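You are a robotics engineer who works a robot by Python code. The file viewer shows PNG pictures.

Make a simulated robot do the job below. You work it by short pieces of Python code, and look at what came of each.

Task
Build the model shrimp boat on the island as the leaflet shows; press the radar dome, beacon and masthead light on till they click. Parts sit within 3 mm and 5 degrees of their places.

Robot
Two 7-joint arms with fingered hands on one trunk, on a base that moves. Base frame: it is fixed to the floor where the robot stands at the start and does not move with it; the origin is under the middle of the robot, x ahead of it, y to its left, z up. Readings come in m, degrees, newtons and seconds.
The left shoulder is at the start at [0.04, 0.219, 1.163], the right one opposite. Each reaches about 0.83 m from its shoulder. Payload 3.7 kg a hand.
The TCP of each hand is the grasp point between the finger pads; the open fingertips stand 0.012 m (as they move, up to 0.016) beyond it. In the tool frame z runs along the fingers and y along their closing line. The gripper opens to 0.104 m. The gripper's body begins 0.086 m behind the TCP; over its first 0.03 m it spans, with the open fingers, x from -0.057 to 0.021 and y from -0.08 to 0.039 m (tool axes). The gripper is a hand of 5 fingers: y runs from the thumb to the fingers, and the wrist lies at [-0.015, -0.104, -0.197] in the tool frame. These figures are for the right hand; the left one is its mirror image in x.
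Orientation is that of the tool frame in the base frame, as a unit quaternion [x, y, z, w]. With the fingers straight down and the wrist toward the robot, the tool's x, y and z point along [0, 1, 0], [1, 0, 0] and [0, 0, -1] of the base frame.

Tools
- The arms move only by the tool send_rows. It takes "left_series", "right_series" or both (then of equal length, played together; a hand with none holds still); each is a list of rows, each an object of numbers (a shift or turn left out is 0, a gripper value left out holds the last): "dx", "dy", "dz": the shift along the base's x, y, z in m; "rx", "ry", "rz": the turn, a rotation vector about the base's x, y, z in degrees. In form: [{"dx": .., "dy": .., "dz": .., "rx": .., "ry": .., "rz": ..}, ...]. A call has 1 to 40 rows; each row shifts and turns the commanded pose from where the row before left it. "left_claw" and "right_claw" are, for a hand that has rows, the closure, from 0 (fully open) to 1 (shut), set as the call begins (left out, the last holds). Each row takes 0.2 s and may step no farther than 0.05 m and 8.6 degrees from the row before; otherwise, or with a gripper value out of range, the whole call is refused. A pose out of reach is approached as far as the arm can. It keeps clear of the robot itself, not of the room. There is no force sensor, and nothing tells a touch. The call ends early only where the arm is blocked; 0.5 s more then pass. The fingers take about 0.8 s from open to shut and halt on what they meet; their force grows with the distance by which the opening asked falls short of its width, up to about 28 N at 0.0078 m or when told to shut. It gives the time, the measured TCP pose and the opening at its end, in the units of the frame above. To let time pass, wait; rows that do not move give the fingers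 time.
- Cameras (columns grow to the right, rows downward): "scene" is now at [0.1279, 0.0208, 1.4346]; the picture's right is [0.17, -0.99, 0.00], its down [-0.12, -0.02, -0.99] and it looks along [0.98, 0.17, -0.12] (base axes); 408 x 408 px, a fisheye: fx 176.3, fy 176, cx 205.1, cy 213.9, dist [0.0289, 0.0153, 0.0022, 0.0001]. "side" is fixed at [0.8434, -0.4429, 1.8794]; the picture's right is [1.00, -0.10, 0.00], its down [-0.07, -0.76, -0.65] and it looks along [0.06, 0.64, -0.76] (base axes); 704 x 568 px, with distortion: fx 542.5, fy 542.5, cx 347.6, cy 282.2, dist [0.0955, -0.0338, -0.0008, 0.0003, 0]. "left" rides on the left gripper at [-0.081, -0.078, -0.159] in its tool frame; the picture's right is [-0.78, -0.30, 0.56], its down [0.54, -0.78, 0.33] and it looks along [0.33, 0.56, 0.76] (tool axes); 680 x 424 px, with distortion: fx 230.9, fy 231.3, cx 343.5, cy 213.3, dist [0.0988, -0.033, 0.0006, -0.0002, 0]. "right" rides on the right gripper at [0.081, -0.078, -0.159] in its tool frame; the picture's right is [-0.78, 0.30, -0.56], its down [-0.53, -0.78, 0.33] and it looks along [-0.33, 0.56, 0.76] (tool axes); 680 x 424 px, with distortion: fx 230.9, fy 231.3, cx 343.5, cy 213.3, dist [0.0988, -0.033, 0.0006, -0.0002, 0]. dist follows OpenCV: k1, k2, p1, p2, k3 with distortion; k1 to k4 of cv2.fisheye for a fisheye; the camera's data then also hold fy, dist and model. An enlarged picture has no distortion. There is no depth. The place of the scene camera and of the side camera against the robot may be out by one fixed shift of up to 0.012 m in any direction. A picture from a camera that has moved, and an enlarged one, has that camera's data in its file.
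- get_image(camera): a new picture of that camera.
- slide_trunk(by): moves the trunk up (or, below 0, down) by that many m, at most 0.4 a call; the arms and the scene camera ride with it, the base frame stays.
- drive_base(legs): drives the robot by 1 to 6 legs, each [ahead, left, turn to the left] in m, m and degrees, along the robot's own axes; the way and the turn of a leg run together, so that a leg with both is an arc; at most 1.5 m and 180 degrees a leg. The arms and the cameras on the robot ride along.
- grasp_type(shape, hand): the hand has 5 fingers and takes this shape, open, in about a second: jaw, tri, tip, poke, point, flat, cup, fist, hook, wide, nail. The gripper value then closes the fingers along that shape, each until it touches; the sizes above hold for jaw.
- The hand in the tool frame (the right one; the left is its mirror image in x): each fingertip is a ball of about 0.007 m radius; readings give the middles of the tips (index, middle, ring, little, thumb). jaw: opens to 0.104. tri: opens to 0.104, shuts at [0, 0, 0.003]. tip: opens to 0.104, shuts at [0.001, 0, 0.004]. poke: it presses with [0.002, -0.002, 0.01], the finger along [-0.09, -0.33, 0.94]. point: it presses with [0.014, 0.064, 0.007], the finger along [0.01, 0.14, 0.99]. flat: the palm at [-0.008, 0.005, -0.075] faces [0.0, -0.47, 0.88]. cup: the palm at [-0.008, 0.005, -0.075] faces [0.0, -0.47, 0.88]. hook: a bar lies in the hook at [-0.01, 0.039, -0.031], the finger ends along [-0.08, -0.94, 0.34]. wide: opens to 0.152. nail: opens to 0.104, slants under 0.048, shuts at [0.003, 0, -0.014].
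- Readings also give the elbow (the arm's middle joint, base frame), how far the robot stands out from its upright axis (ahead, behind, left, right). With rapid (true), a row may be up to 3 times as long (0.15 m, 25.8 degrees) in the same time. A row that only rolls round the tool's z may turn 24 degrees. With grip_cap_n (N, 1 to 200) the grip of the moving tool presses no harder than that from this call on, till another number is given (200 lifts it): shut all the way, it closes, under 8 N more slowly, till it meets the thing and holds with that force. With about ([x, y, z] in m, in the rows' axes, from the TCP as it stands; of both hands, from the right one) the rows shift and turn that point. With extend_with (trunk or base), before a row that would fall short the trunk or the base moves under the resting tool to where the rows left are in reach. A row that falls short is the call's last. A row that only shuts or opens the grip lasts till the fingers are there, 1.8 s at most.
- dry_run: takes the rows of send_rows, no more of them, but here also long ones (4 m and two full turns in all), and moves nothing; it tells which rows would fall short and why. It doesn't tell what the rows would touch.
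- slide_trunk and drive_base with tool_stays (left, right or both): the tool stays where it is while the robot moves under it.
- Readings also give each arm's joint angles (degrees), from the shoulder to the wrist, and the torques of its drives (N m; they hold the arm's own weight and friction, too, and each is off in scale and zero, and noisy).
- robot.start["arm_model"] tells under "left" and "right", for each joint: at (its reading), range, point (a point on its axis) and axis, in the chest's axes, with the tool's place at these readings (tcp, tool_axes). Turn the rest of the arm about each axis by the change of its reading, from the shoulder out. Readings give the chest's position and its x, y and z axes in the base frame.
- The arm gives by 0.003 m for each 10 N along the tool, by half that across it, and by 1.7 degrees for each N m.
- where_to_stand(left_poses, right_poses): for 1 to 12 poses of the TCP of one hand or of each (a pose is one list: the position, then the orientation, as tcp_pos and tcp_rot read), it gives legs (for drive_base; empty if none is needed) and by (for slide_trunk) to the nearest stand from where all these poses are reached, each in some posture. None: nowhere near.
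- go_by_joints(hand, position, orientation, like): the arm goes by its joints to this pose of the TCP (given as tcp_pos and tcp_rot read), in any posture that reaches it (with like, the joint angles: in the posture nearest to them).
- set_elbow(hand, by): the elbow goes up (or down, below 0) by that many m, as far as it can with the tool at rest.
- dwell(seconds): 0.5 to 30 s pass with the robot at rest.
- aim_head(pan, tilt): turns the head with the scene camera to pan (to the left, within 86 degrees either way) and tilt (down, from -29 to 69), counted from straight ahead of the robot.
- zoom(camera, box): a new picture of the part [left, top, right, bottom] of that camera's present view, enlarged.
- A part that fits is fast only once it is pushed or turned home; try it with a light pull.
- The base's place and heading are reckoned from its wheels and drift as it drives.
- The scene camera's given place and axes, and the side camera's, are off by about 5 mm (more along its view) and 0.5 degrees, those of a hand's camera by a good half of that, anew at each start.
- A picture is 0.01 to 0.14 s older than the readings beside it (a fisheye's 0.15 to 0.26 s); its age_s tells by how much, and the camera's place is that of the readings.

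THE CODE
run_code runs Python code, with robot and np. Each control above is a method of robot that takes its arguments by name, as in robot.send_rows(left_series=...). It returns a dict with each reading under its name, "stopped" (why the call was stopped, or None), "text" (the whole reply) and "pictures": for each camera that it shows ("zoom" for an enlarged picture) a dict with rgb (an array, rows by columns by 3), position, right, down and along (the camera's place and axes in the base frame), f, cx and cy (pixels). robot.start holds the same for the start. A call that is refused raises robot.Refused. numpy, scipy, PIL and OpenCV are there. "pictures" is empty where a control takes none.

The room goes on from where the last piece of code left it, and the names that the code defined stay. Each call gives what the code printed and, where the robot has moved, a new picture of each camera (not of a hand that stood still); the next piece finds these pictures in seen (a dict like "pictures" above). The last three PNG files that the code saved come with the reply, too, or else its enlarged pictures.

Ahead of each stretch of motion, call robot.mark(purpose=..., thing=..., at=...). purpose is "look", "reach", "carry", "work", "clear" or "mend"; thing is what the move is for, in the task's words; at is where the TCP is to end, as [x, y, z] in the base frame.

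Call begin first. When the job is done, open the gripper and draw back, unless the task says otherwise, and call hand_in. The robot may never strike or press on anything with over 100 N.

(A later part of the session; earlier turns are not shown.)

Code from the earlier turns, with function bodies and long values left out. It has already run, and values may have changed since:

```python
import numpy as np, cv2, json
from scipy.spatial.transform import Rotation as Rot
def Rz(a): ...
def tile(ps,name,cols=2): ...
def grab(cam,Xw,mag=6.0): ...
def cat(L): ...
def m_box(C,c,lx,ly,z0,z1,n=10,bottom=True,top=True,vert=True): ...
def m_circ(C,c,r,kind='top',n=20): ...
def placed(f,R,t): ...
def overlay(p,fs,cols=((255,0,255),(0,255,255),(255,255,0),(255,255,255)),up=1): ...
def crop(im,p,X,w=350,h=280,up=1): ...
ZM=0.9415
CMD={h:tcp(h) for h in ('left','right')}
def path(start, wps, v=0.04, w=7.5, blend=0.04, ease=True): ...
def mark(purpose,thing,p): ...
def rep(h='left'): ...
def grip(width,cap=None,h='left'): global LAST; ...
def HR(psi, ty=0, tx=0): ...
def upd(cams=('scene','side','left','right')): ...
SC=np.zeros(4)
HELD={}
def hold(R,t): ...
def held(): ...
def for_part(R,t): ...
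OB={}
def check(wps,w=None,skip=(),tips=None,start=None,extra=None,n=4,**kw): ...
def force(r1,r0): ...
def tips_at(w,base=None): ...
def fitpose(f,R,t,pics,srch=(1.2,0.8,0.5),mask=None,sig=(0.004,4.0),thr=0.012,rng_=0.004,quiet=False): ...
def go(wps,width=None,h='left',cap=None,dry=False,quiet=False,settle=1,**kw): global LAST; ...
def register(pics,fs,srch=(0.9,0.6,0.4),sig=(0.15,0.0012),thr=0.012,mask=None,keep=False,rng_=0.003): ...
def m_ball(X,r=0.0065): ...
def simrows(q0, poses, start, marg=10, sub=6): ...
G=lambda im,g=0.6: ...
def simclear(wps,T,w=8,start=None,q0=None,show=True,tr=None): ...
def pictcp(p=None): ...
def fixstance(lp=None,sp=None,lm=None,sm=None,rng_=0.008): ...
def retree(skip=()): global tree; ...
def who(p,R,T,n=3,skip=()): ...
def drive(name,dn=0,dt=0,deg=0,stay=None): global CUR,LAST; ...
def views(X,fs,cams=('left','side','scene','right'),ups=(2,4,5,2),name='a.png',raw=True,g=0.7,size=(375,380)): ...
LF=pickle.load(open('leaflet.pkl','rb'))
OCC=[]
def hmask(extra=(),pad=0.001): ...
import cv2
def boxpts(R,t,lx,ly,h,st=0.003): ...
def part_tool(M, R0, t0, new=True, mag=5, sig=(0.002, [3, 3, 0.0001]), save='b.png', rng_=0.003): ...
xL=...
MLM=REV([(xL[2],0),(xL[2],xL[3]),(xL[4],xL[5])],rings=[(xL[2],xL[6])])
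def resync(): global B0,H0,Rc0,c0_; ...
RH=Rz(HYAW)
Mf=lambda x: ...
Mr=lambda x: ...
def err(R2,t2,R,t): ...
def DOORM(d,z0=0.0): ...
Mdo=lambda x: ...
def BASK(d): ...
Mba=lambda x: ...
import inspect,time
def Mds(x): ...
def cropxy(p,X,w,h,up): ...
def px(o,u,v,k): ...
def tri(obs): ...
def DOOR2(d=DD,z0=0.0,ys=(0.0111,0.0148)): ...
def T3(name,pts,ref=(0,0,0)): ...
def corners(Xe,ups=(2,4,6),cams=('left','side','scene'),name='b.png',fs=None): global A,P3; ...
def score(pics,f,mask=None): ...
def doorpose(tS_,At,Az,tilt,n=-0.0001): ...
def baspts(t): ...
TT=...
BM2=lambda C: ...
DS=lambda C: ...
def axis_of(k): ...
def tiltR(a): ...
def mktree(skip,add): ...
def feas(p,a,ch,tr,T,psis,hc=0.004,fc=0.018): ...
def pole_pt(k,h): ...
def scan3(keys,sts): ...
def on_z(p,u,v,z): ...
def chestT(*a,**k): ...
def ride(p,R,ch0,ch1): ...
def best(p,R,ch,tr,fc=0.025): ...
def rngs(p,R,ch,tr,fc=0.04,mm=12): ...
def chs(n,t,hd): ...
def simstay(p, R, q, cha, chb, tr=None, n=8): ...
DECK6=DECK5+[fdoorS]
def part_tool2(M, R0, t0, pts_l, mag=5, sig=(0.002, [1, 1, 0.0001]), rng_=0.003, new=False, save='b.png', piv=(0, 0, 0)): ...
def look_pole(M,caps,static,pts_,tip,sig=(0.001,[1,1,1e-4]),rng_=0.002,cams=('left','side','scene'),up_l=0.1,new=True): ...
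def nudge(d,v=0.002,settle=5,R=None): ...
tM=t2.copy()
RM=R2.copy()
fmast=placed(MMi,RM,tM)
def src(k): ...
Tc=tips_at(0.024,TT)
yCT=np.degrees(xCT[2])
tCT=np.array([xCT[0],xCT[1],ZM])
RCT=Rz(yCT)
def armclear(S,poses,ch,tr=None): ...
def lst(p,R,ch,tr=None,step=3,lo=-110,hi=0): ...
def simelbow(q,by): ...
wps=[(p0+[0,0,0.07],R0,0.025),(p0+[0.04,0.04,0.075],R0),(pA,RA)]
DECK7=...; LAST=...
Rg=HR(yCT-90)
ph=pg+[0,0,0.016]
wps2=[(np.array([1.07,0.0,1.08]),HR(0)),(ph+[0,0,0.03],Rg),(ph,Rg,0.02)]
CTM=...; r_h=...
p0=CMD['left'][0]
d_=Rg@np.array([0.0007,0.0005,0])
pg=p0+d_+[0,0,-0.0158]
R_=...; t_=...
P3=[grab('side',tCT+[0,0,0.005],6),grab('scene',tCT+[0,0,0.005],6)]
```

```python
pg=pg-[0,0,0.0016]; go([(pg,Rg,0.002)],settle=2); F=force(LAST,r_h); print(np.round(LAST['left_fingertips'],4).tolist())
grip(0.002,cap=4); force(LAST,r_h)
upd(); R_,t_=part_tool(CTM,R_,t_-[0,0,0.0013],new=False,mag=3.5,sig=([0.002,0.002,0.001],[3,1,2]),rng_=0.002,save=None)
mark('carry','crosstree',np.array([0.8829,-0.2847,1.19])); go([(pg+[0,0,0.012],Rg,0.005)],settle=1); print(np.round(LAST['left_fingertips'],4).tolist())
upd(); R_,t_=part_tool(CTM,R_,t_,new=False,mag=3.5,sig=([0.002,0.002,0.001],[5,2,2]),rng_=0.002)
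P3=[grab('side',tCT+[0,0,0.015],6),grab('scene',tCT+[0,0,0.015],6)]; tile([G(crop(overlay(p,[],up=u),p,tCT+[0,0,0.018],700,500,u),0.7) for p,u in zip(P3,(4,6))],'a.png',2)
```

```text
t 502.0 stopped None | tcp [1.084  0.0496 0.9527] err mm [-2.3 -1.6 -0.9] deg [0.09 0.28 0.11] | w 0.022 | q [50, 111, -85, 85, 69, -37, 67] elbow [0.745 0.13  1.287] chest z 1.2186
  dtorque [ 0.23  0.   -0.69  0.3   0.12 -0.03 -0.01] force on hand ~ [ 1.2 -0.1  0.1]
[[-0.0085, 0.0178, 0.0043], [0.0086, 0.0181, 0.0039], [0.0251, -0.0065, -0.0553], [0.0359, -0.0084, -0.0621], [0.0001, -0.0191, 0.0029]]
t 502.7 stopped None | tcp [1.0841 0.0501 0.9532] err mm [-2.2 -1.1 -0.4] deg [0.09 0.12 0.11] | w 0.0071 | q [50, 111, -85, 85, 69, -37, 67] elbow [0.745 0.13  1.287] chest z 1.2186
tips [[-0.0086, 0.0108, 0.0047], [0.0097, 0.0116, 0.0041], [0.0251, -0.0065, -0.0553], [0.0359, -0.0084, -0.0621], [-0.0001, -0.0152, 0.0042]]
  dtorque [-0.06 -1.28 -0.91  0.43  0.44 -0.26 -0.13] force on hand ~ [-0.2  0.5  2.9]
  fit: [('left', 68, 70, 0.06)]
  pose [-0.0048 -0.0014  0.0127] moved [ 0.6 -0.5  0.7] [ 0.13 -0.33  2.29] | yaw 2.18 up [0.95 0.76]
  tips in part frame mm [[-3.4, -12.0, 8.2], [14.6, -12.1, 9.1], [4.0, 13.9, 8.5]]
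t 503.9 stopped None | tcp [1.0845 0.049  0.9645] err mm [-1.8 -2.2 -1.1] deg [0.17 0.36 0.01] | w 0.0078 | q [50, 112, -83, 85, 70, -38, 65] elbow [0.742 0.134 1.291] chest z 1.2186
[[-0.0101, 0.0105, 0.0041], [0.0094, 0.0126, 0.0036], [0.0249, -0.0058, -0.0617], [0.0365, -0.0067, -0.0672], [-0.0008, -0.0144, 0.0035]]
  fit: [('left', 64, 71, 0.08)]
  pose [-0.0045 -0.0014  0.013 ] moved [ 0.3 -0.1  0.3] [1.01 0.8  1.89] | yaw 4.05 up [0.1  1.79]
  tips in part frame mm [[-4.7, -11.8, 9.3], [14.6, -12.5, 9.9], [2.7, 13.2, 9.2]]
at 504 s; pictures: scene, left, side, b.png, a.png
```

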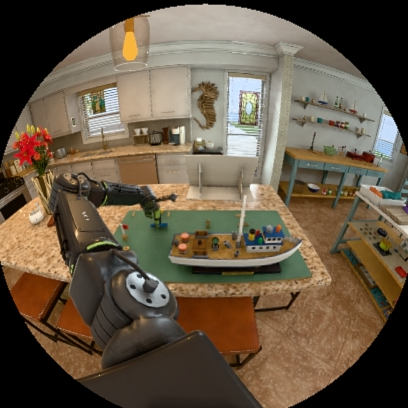

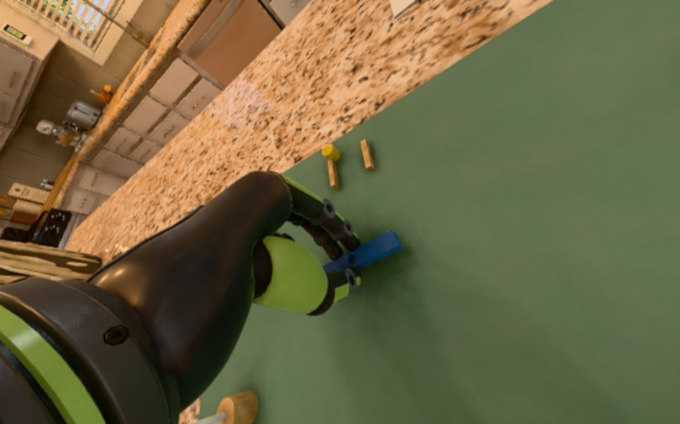

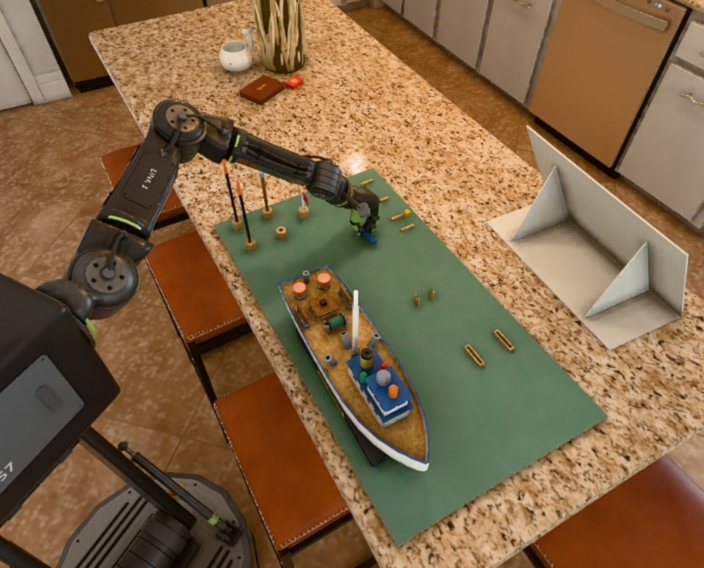

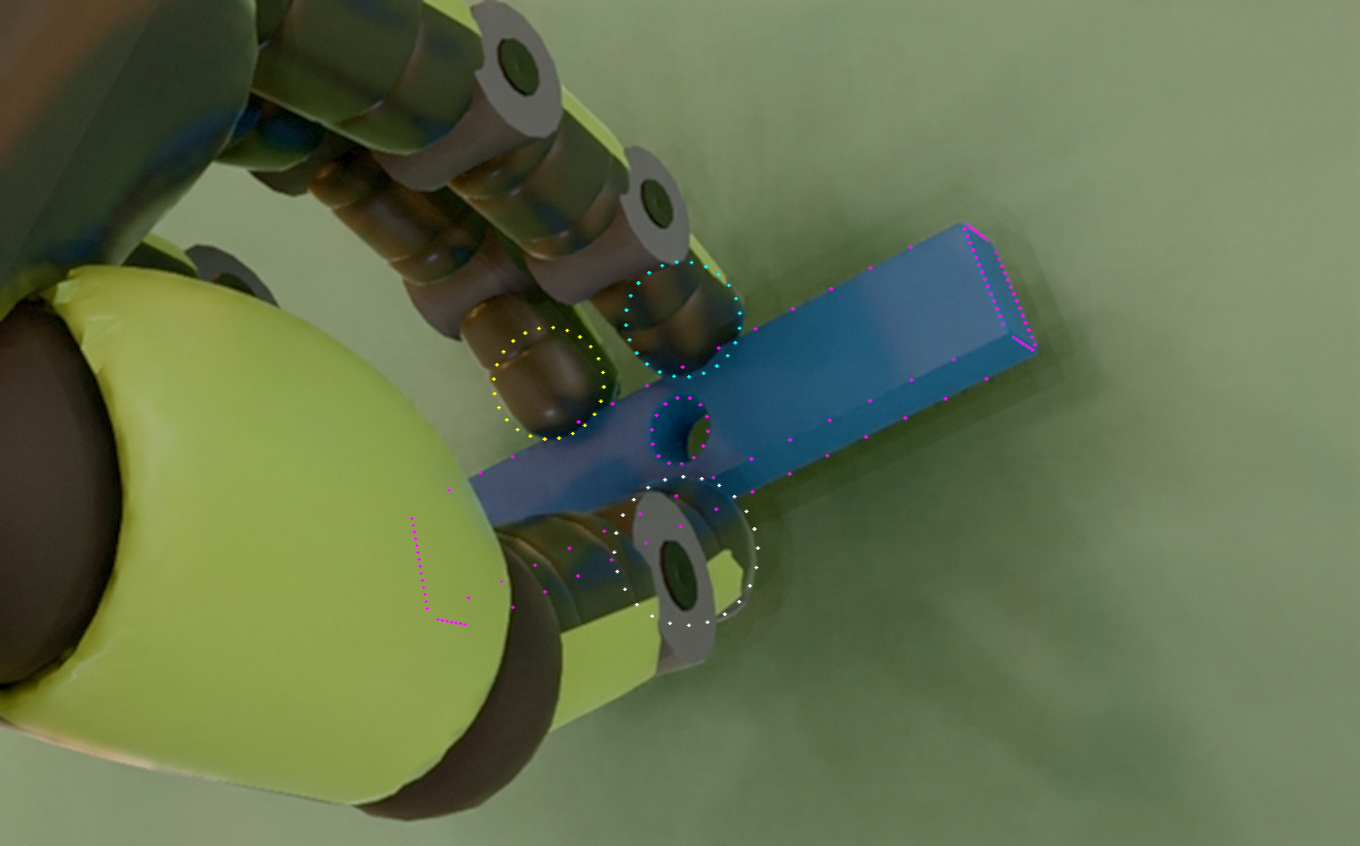

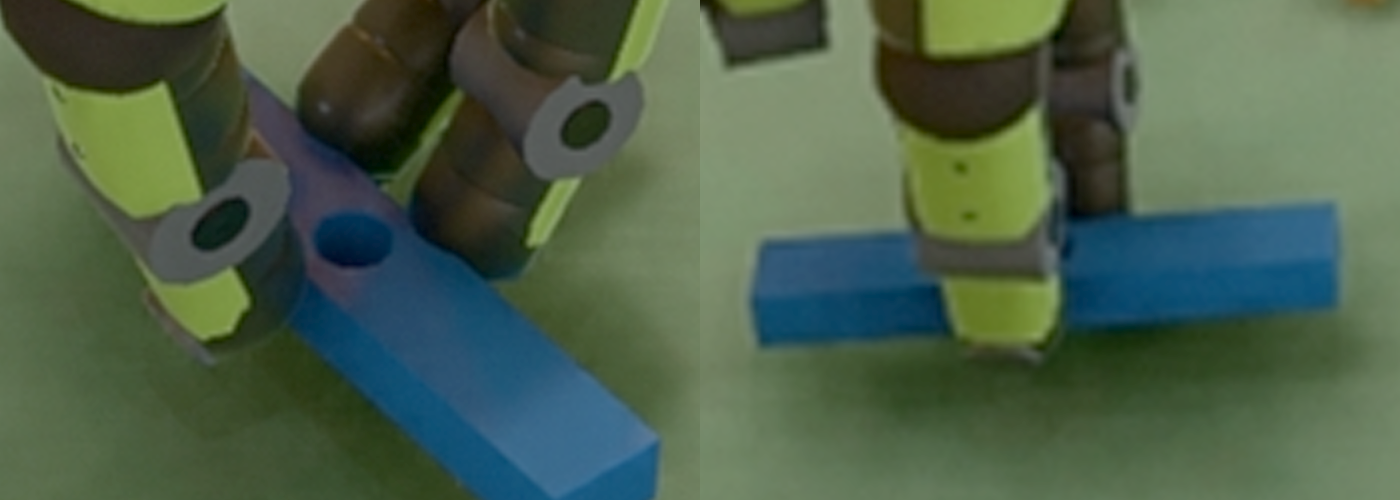

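```python
LAST=robot.dwell(seconds=2); Ra,ta=R_.copy(),t_.copy(); R_,t_=part_tool(CTM,R_,t_,mag=3.5,sig=([0.002,0.002,0.001],[5,2,2]),rng_=0.001,save=None); print('creep',(1000*(t_-ta)).round(2),np.degrees(Rot.from_matrix(R_@Ra.T).as_rotvec()).round(2))
HELD['R']=R_.copy(); HELD['t']=t_.copy(); OB.pop('ct'); retree(); T=np.array(LAST['left_fingertips']); p0,R0=CMD['left']
topM=tM+RM@[0,0,0.1853]; shM=tM+RM@[0,0,0.1465]; print(topM,shM)
pH,RHh=for_part(RH,topM+[0,0,0.007]); print(np.degrees(np.arctan2(RHh[1,1],RHh[0,1]))); pH=pH+[0.002,0.001,0.001]
wps=[(p0+[0,0,0.03],R0,0.02),(np.array([1.05,-0.03,1.12]),HR(-15),0.035),(np.array([0.95,-0.21,1.26]),HR(-75),0.035),(pH+[0.003,0.003,0.02],RHh,0.035),(pH,RHh,0.012)]
ex=[(HELD['t']+HELD['R']@np.array([-0.035,0,0.004]),HELD['t']+HELD['R']@np.array([0.035,0,0.004]),0.007)]
simclear(wps,T); check(wps,tips=T,extra=ex); go(wps,dry=True,w=8)
```

```text
fit: [('left', 65, 72, 0.07)]
  pose [-0.0044 -0.0014  0.0131] moved [0. 0. 0.] [ 0.23 -0.21 -0.07] | yaw 3.98 up [0.32 2.02]
  tips in part frame mm [[-4.7, -11.8, 9.4], [14.7, -12.0, 10.1], [2.7, 13.3, 9.2]]
creep [0.02 0.03 0.04] [ 0.23 -0.21 -0.07]
[ 0.8777 -0.284   1.2155] [ 0.8777 -0.2841  1.1767]
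-86.39977225119273
20 rows (hand,caps,forearm,table,joint): [(64, 0, 55, 112, 34), (75, 1, 62, 127, 33), (92, 1, 74, 151, 30), (116, 1, 90, 179, 28), (135, 12, 106, 207, 26), (130, 11, 121, 235, 26), (129, 11, 133, 260, 26), (131, 11, 141, 281, 26), (136, 11, 144, 299, 28), (138, 11, 144, 318, 30), (144, 11, 139, 320, 33), (144, 0, 127, 310, 37), (120, 1, 109, 296, 32), (97, 1, 79, 261, 19), (72, 1, 121, 309, 29), (45, 1, 134, 321, 33), (29, 1, 145, 331, 37), (21, 1, 145, 331, 39), (14, 1, 138, 325, 39), (11, 1, 136, 322, 40)]
  end q [13, 104, 13, 101, 119, -75, -15] elbow [0.787 0.075 1.312] wrist [ 0.892 -0.172  1.43 ]
  clearances mm (pose/58,capsule): [('mast', 5, 57, 18), ('strip2', 64, 0, 0), ('strip3', 68, 0, 0), ('ml', 84, 0, 0)]
20 every row is in reach
at 506 s; pictures: scene, side, 2465_zoom.png
```

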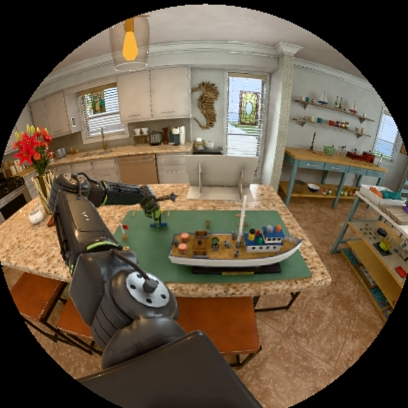

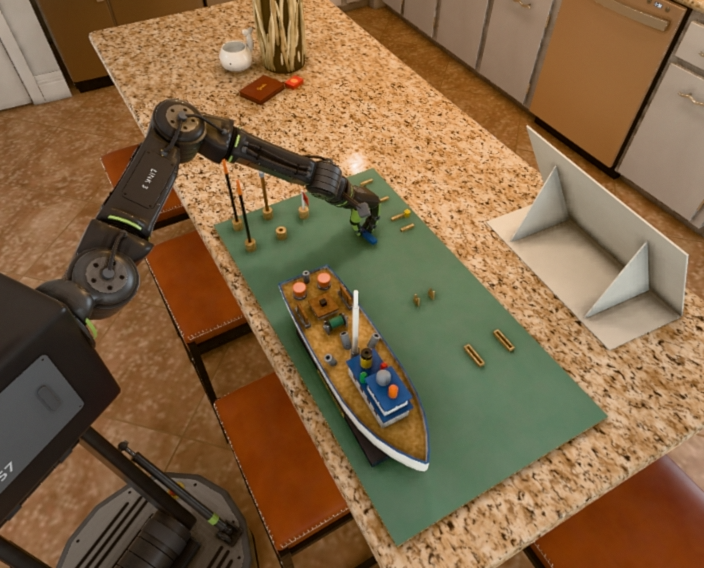

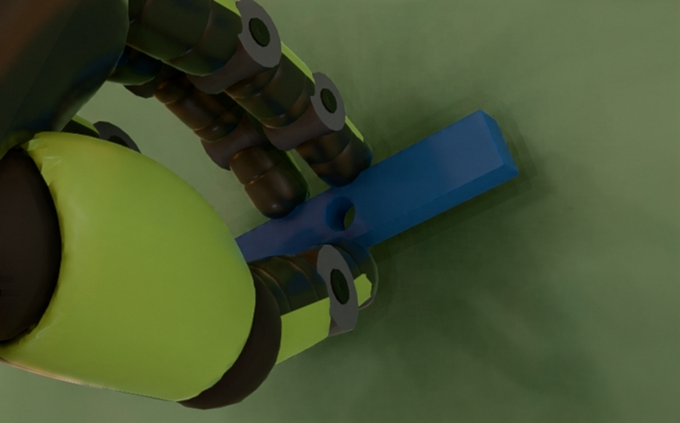

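```python
pH=pH+[0,0,0.002]; wps[-1]=(pH,RHh,0.012); wps[-2]=(pH+[0.003,0.003,0.02],RHh,0.035)
go(wps,w=8,settle=5)
capsC=[((x,0,0.004),(x+0.001,0,0.004),0.0085) for x in np.linspace(-0.036,0.036,10)]
def look_top(M,caps,sig=(0.002,2),rng_=0.003,Xl=(0,0,0),mags=dict(left=3.5,side=6,scene=6),new=True,static=None,cams=('left','side','scene'),ups=dict(left=1,side=2,scene=3)):
    # the held part against the mast's top: each picture is registered on the mast and the deck
    if new: upd()
    R1,t1=held(); m=hmask(); mb=hmask(extra=[(t1+R1@np.array(a_),t1+R1@np.array(b_),r_) for a_,b_,r_ in caps]); X=t1+R1@np.array(Xl); ps=[]; st=static or DECK7
    for c in cams:
        p=grab(c,X,mags[c]); ps.append(p)
        if c!='side': register([p,grab(c,np.array([0.878,-0.26,1.05]),3 if c=='left' else 6),grab(c,np.array([0.878,-0.17,1.04]),3 if c=='left' else 6)],st,mask=mb)
    R2,t2=fitpose(M,R1,t1,ps,mask=m,sig=sig,rng_=rng_)
    tile([G(crop(overlay(p,[placed(M,R2,t2),lambda C:cat([g(C) for g in st])],up=ups[p['cam']]),p,X,490,420,ups[p['cam']]),0.75) for p in ps],'a.png',3); return R2,t2
R2,t2=look_top(CTM,capsC); err(R2,t2,RH,topM)
```

```text
t 511.7 stopped None | tcp [ 0.8826 -0.2845  1.2404] err mm [-1.5 -0.8  1.7] deg [0.   0.11 0.09] | w 0.0086 | q [69, 78, -22, 101, 100, -99, -5] elbow [0.833 0.01  1.216] chest z 1.218
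  reg ('left', 164) inl 1192/1404 things seemed off by [-1.6 -0.9  1. ] rot [-0.02  0.06  0.04]
  reg ('scene', 164) inl 1630/1838 things seemed off by [-0.7  0.6  0.8] rot [0.12 0.05 0.08]
  fit: [('left', 66, 73, 0.07), ('side', 41, 56, 0.19), ('scene', 57, 83, 0.27)]
  pose [ 0.8789 -0.2844  1.2262] moved [-0.8 -1.4  0.7] [-3.15  0.29  1.14] | yaw 0.76 up [0.25 3.15]
  off by mm [ 1.2 -0.4 10.7] deg [-3.1  0.3  1.1]
at 512 s; pictures: scene, left, side, a.png
```

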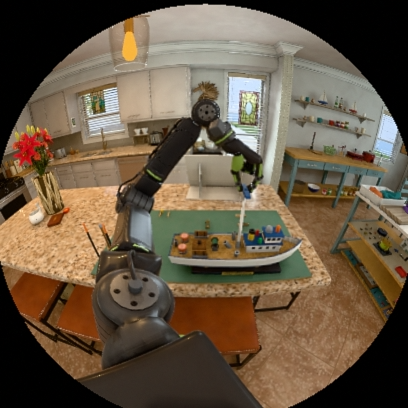

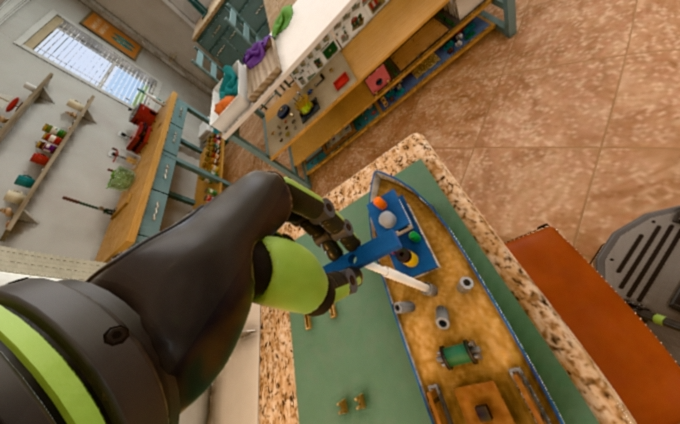

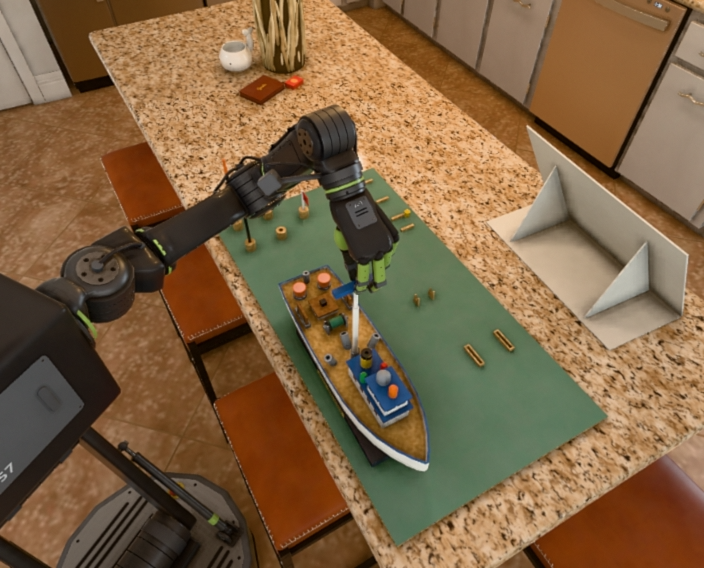

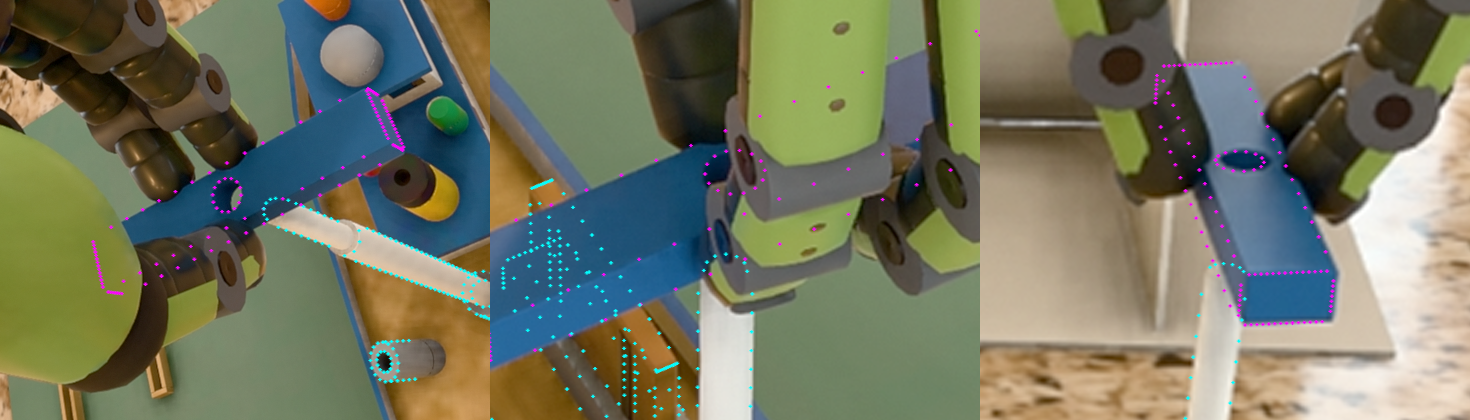

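```python
hold(R2,t2); p1,R1=for_part(RH,topM+[0,0,0.003]); go([(p1,R1,0.003)],w=2,settle=5)
R2,t2=look_top(CTM,capsC,sig=(0.001,1.5),rng_=0.0015); err(R2,t2,RH,topM)
```

```text
t 513.6 stopped None | tcp [ 0.879  -0.2864  1.2302] err mm [-3.9 -2.4 -0.8] deg [0.05 0.05 0.09] | w 0.008 | q [70, 76, -23, 101, 98, -101, -6] elbow [0.836 0.002 1.216] chest z 1.218
  reg ('left', 165) inl 1212/1432 things seemed off by [-0.7 -0.3 -0.1] rot [ 0.04  0.04 -0.03]
  reg ('scene', 165) inl 1652/1841 things seemed off by [-0.8  0.5  0.9] rot [0.14 0.05 0.07]
  fit: [('left', 65, 67, 0.09), ('side', 38, 60, 0.22), ('scene', 78, 81, 0.09)]
  pose [ 0.8771 -0.2837  1.2174] moved [-0.6  0.3 -1.1] [ 1.17 -0.74 -1.03] | yaw -1.41 up [-0.75 -1.17]
  off by mm [-0.6  0.3  1.9] deg [ 1.2 -0.7 -1. ]
at 514 s; pictures: scene, left, side, a.png
```

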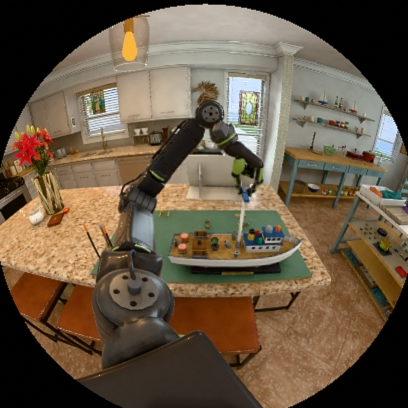

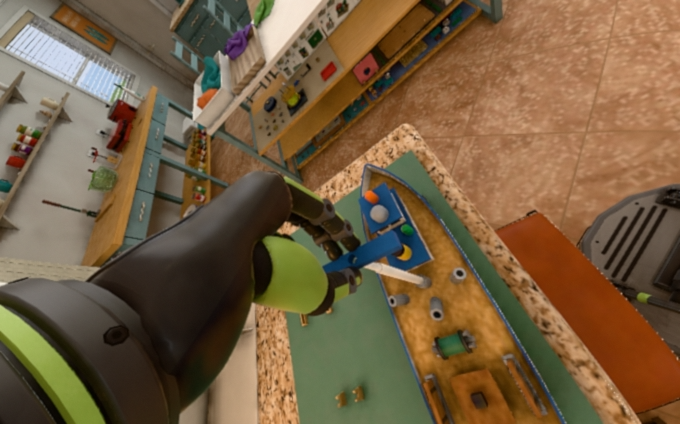

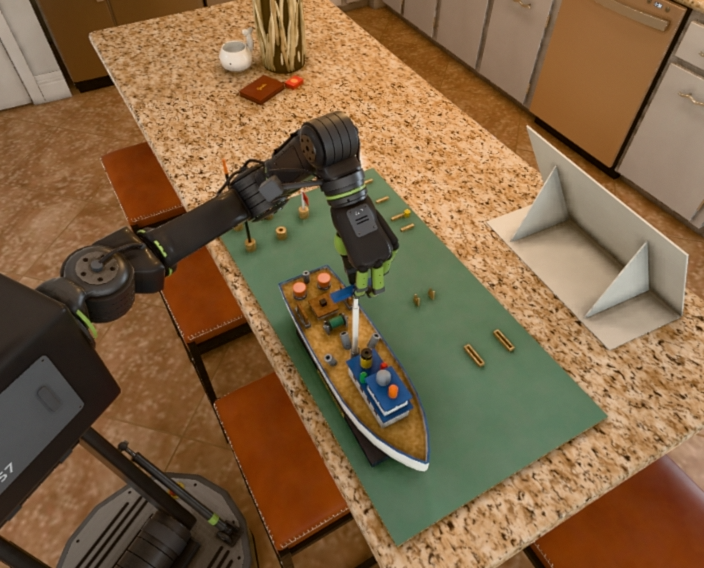

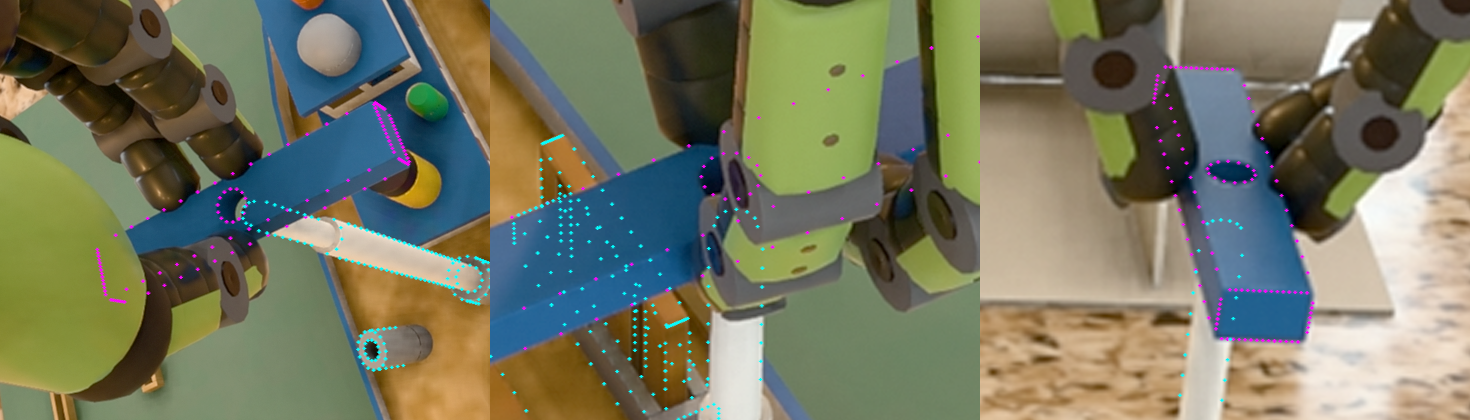

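```python
hold(R2,t2); r_h=LAST; Rw=Rot.from_rotvec(np.radians([0.5,-0.3,-0.3])).as_matrix()@RH
pa,Ra=for_part(Rw,topM+[-0.0001,0.0001,0.001]); pb,Rb=for_part(Rw,topM+[-0.0001,0.0001,-0.012])
go([(pa,Ra,0.0015),(pb,Rb,0.003)],w=1.5,settle=4); force(LAST,r_h)
R2,t2=look_top(CTM,capsC,sig=(0.001,1.5),rng_=0.002); err(R2,t2,RH,topM)
```

```text
t 516.1 stopped None | tcp [ 0.8799 -0.285   1.2159] err mm [-3.6 -0.9 -1.2] deg [ 0.19  0.01 -0.06] | w 0.008 | q [65, 79, -23, 102, 100, -97, -6] elbow [0.829 0.021 1.214] chest z 1.218
  dtorque [ 0.   -0.06  0.32 -0.26  0.03 -0.02 -0.04] force on hand ~ [-0.4  0.2 -0.4]
  reg ('left', 166) inl 1177/1366 things seemed off by [-0.6 -0.1 -1. ] rot [ 0.06  0.03 -0.01]
  reg ('scene', 166) inl 1681/1885 things seemed off by [-0.5  0.6  0.7] rot [0.03 0.05 0.07]
  fit: [('left', 55, 67, 0.09), ('side', 28, 64, 0.34), ('scene', 76, 81, 0.17)]
  pose [ 0.8772 -0.2838  1.2034] moved [-0.4  0.1 -0.1] [ 0.25  0.31 -0.13] | yaw -0.81 up [ 0.01 -0.75]
  off by mm [ -0.5   0.2 -12.1] deg [ 0.7  0.  -0.4]
at 516 s; pictures: scene, left, side, a.png
```

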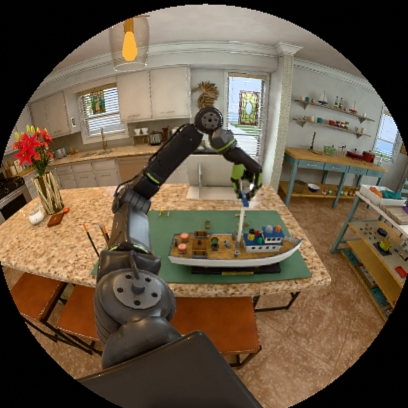

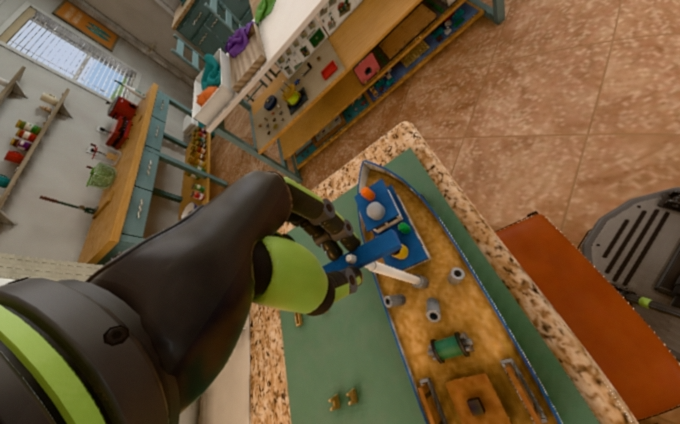

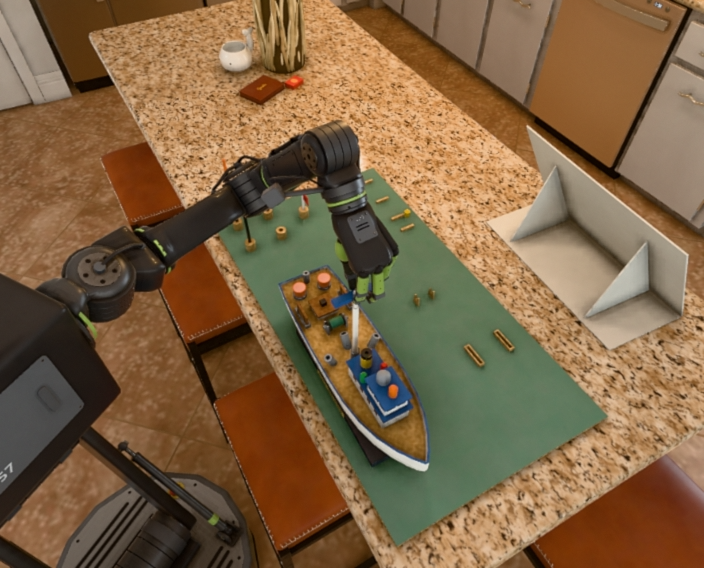

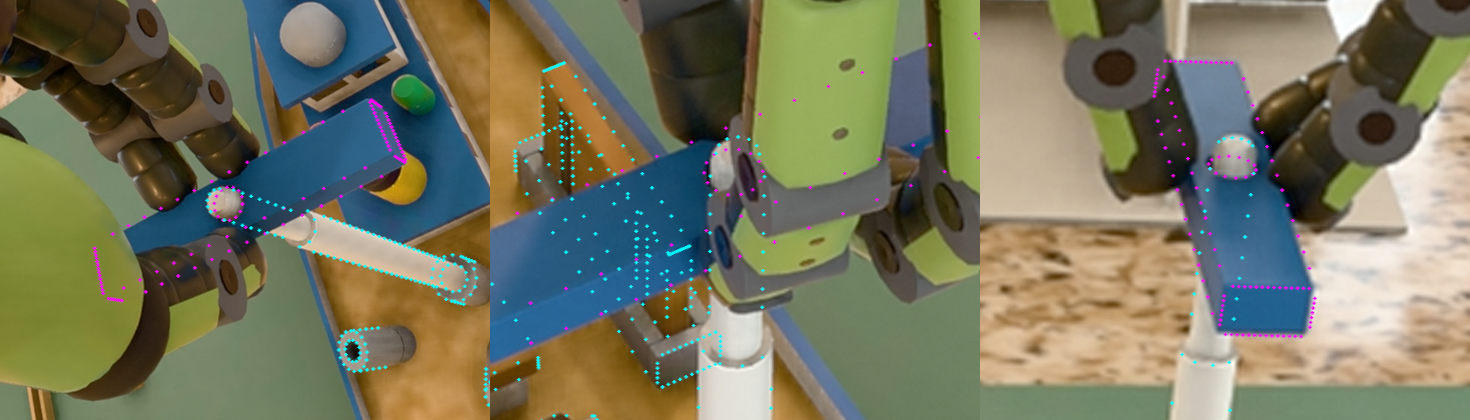

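```python
hold(R2,t2); r_h=LAST; pb,Rb=for_part(Rz(0.2)@R2,np.r_[shM[:2]+[-0.0002,0.0001],shM[2]+0.0002])
go([(pb,Rb,0.006)],w=1.5,settle=2); force(LAST,r_h)
mark('clear','crosstree',CMD['left'][0]+[0,0,0.055]); grip(0.024); hold(RH,shM)
R2,t2=look_top(CTM,capsC,sig=(0.001,2),rng_=0.002); err(R2,t2,RH,shM)
```

```text
t 518.0 stopped None | tcp [ 0.8813 -0.2848  1.1903] err mm [-2.5 -0.5 -0.2] deg [ 0.19  0.01 -0.26] | w 0.0079 | q [58, 85, -23, 105, 102, -88, -8] elbow [0.818 0.043 1.221] chest z 1.218
  dtorque [-1.12  1.62  0.31 -0.2  -0.02 -0.19  0.02] force on hand ~ [-0.7 -3.9  0.6]
t 519.3 stopped None | tcp [ 0.8814 -0.2848  1.1898] err mm [-2.4 -0.5 -0.7] deg [ 0.19  0.01 -0.26] | w 0.0219 | q [58, 85, -24, 105, 102, -88, -8] elbow [0.818 0.043 1.221] chest z 1.218
tips [[-0.0088, 0.019, 0.0043], [0.0087, 0.0189, 0.0035], [0.0256, -0.0071, -0.0561], [0.0364, -0.0079, -0.0615], [0.0001, -0.0202, 0.0034]]
  reg ('left', 167) inl 1127/1294 things seemed off by [-0.6  0.   0.9] rot [0.16 0.07 0.05]
  reg ('scene', 167) inl 1783/2021 things seemed off by [-0.5  0.5  0.7] rot [0.08 0.03 0.06]
  fit: [('left', 70, 77, 0.08), ('side', 58, 73, 0.2), ('scene', 86, 107, 0.21)]
  pose [ 0.878  -0.2841  1.1767] moved [ 0.3  0.1 -0. ] [-0.07 -0.12  0.22] | yaw -0.16 up [-0.12  0.07]
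  off by mm [ 0.3  0.1 -0. ] deg [-0.1 -0.1  0.2]
at 519 s; pictures: scene, left, side, a.png
```

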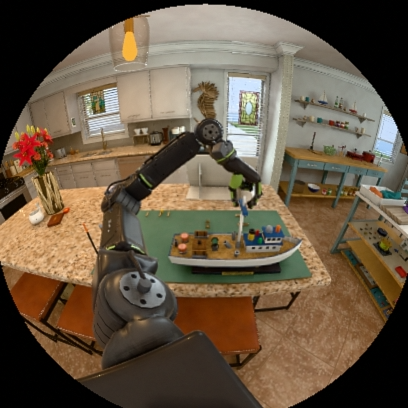

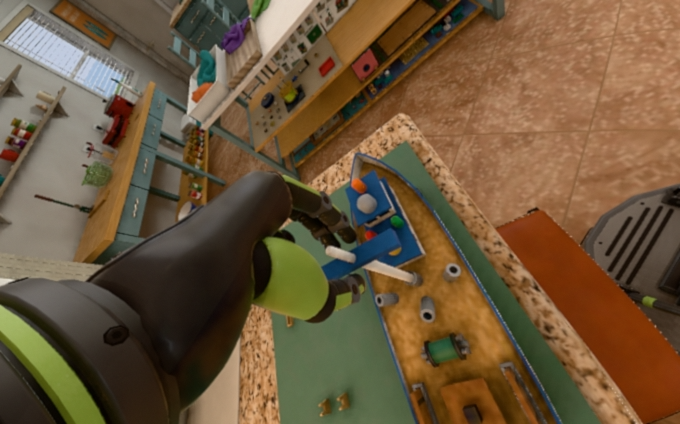

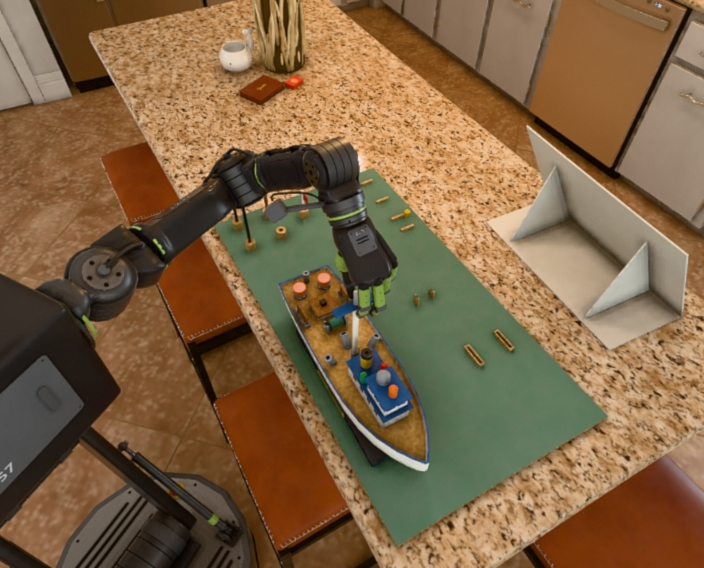

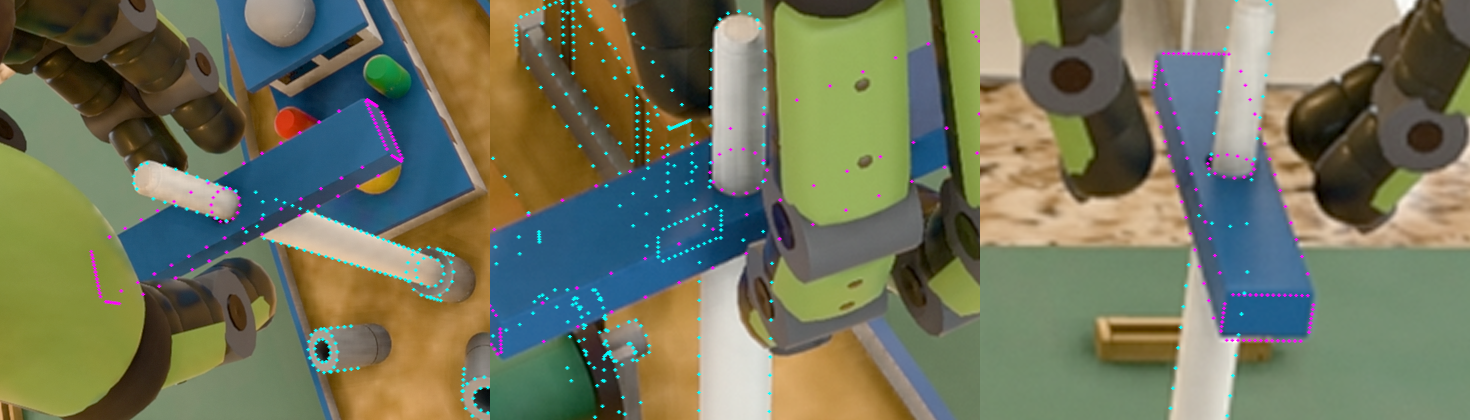

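```python
OB['ct']=boxpts(RH,shM,0.0785,0.0137,0.0085); fct=placed(CTM,RH,shM); retree(skip=('ml',)); tL=np.array([xL[0],xL[1],ZM]); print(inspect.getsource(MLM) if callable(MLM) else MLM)
for k in range(4): P=OB['strip%d'%k]; print(k,P.min(0).round(4),P.max(0).round(4))
im=np.array(LF[('right',2,3)]); im2=np.array(LF[('right',2,0)])
tile([G(grab('side',tL+[-0.01,0,0.01],6)['rgb'][120:480,130:600],0.8),cv2.resize(im[150:330,230:400],None,fx=2.6,fy=2.6,interpolation=cv2.INTER_CUBIC),cv2.resize(im2[30:200,230:370],None,fx=2.7,fy=2.7,interpolation=cv2.INTER_CUBIC)],'a.png',3)
ch=chestT()
for psi in (-40,-20,0,15,30,45,60,80):
    for tx in (0,6):
        R=HR(psi,0,tx); p=tL+[0,0,0.0105]-R@np.array([0,0.0015,0.0037]); print(psi,tx,rngs(p,R,ch,None),who(p,R,tips_at(0.021,TT),2,skip=('ml',)))
```

```text
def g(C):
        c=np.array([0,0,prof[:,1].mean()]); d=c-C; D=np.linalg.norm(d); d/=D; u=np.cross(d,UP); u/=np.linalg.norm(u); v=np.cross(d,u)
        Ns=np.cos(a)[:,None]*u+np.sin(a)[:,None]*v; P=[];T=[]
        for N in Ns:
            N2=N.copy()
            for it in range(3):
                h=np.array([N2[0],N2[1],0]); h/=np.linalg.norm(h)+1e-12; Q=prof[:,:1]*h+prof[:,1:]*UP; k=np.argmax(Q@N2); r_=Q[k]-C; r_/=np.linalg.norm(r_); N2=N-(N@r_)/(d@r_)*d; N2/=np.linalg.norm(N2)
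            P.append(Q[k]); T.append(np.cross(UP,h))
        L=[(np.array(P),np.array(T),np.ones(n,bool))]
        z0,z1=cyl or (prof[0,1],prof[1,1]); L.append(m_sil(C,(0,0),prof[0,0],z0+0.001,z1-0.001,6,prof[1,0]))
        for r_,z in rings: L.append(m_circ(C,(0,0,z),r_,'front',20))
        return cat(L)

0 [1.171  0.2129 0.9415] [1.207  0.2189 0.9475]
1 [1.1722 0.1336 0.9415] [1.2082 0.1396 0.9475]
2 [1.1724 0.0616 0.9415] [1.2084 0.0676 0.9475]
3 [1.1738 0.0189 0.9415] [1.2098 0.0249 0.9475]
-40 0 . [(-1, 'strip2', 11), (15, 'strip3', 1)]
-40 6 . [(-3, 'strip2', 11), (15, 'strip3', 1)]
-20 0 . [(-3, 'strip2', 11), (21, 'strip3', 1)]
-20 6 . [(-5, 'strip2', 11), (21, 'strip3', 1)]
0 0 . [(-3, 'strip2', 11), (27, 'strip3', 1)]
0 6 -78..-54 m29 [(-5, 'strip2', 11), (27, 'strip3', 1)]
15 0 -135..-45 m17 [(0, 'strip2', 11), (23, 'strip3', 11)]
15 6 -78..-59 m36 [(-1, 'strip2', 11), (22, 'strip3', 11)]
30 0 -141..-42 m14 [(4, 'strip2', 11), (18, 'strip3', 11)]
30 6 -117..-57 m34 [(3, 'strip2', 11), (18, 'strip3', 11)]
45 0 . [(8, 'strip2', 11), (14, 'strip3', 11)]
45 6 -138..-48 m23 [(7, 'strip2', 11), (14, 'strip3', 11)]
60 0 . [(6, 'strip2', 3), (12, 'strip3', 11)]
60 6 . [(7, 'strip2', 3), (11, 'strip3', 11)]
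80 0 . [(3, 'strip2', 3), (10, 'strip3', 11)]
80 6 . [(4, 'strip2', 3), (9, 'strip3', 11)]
at 519 s; pictures: a.png
```

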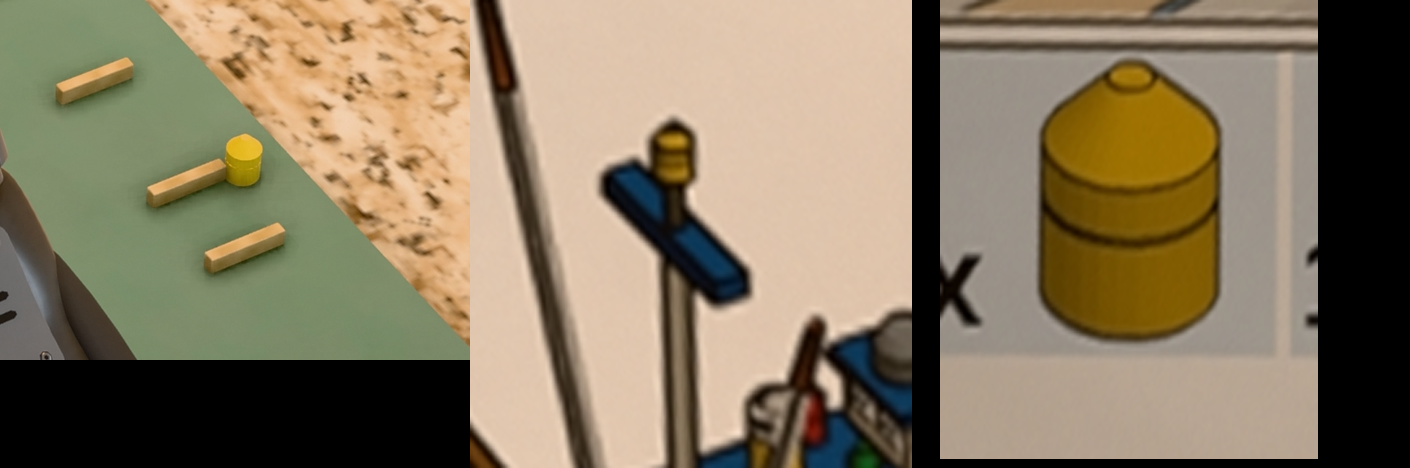

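```python
p0,R0=CMD['left']; gl=np.array([0,0.0012,0.0037]); Tl=tips_at(0.021,TT)
for psi,tx in ((35,3),):
    Rg=HR(psi,0,tx); pg=tL+[0,0,0.0105]-Rg@gl+[0.002,0.001,0.001]; ph=pg+[0,0,0.027]
    wps=[(p0+[0,0,0.05],R0,0.02),(p0+[0.06,0.04,0.055],HR(-75)),(np.array([1.10,-0.13,1.14]),HR(-15)),(np.array([1.20,0.04,1.03]),Rg),(ph+[0,0,0.02],Rg),(ph,Rg,0.015)]
    for by in (0,-0.02,0.02,0.05):
        q0=simelbow(LAST['left_joint angles'],by) if by else np.array(LAST['left_joint angles']); ps_=path(CMD['left'],wps+[(pg,Rg,0.01)],w=8); S=simrows(q0,ps_,CMD['left'],sub=3); o=simclear(wps+[(pg,Rg,0.01)],Tl,q0=q0,show=(by==0))
        print(by,q0.round(),'forearm',min(x[2] for x in o),'upper',min(armclear(S,ps_,ch)),'joint',min(x[4] for x in o),S[-1][0].round(),S[-1][1].round(3))
    go(wps+[(pg,Rg,0.01)],dry=True,w=8)
```

```text
26 rows (hand,caps,forearm,table,joint): [(4, 3, 72, 232, 25), (7, 1, 79, 227, 20), (8, 1, 92, 226, 15), (17, 1, 96, 229, 12), (41, 1, 89, 232, 12), (55, 1, 79, 237, 15), (69, 1, 70, 245, 21), (89, 1, 71, 255, 27), (114, 1, 76, 264, 32), (141, 1, 80, 270, 36), (142, 17, 83, 272, 39), (145, 17, 83, 273, 41), (149, 17, 82, 272, 42), (156, 17, 84, 269, 44), (156, 1, 86, 252, 46), (152, 3, 85, 235, 47), (125, 3, 80, 218, 48), (103, 3, 73, 200, 48), (84, 11, 65, 183, 48), (64, 11, 60, 162, 47), (45, 11, 61, 141, 39), (29, 11, 62, 126, 36), (18, 11, 62, 114, 35), (10, 11, 62, 105, 34), (5, 11, 62, 98, 34), (4, 11, 63, 95, 34)]
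  end q [44, 80, -48, 36, 56, -56, 56] elbow [0.824 0.035 1.188] wrist [1.113 0.007 1.148]
0 [ 58.  85. -24. 105. 102. -88.  -8.] forearm 60 upper 58 joint 12 [ 44.  80. -48.  36.  56. -56.  56.] [0.824 0.035 1.188]
-0.02 [ 48.  80.  -9. 105.  99. -93.  -7.] forearm 59 upper 57 joint 9 [ 39.  80. -40.  36.  53. -57.  56.] [0.823 0.035 1.183]
0.02 [114.  88. -83. 105. 106. -83.  -9.] forearm 48 upper 46 joint 22 [  85.   82. -110.   36.   75.  -50.   60.] [0.829 0.029 1.215]
0.05 [ 166.   87. -137.  105.  108.  -81.  -10.] forearm 30 upper 28 joint 9 [ 102.   80. -137.   36.   84.  -46.   61.] [0.831 0.023 1.228]
26 every row is in reach
at 519 s; pictures: scene, side
```

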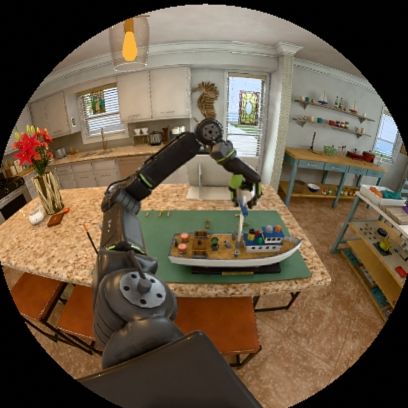

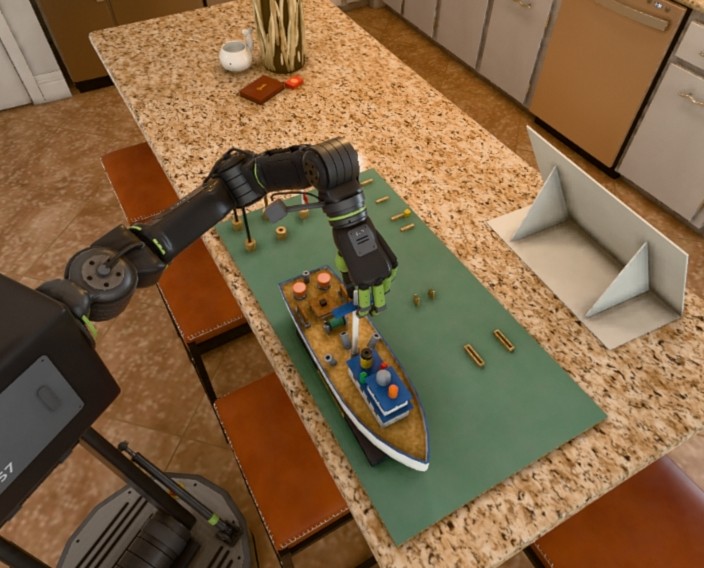

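```python
go(wps[:1],settle=0,ease=False); mark('reach','masthead light',pg); go(wps[1:],width=0.022,w=8,settle=3); r_h=LAST
upd(); pc,Rc_=pictcp(); print('hand-cmd',(1000*(pc-CMD['left'][0])).round(1))
R_,t_=part_tool(MLM,Rc_.T,Rc_.T@(tL-pc),new=False,mag=5,sig=([0.003,0.003,0.0006],[0.3,0.3,1e-4]),rng_=0.004); print((1000*(pc+Rc_@t_-tL)).round(1))
ps=views(tL+[0,0,0.018],[placed(MLM,np.eye(3),tL)]+[m_ball(pc+Rc_@(np.array(P)*(1+SC[0])),r_) for P,r_ in zip(np.array(LAST['left_fingertips'])[[0,1,4]],(0.0066,0.0066,0.0078))],cams=('side','scene'),ups=(3,5),size=(700,500),raw=False)
```

```text
t 520.4 stopped None | tcp [ 0.882  -0.2861  1.2394] err mm [-1.8 -1.8 -1.2] deg [0.1  0.25 0.21] | w 0.022 | q [72, 75, -22, 99, 97, -103, -5] elbow [ 0.836 -0.005  1.216] chest z 1.218
t 525.8 stopped None | tcp [1.2148 0.0589 0.9817] err mm [-1.5 -1.2 -2. ] deg [ 0.17  0.19 -0.18] | w 0.0202 | q [49, 79, -44, 33, 51, -59, 51] elbow [0.825 0.026 1.192] chest z 1.2172
hand-cmd [-1.5 -0.4 -2.1]
  fit: [('left', 42, 43, 0.05)]
  pose [ 0.0016 -0.0023  0.0395] moved [ 2.  -0.8 -0.5] [0.09 0.01 0.  ] | yaw 124.99 up [0.28 3.17]
  tips in part frame mm [[20.8, 1.8, 36.3], [10.8, 15.8, 37.3], [-13.6, -11.2, 35.4]]
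[-1.8  1.2  0.4]
at 526 s; pictures: scene, left, side, b.png, a.png
```

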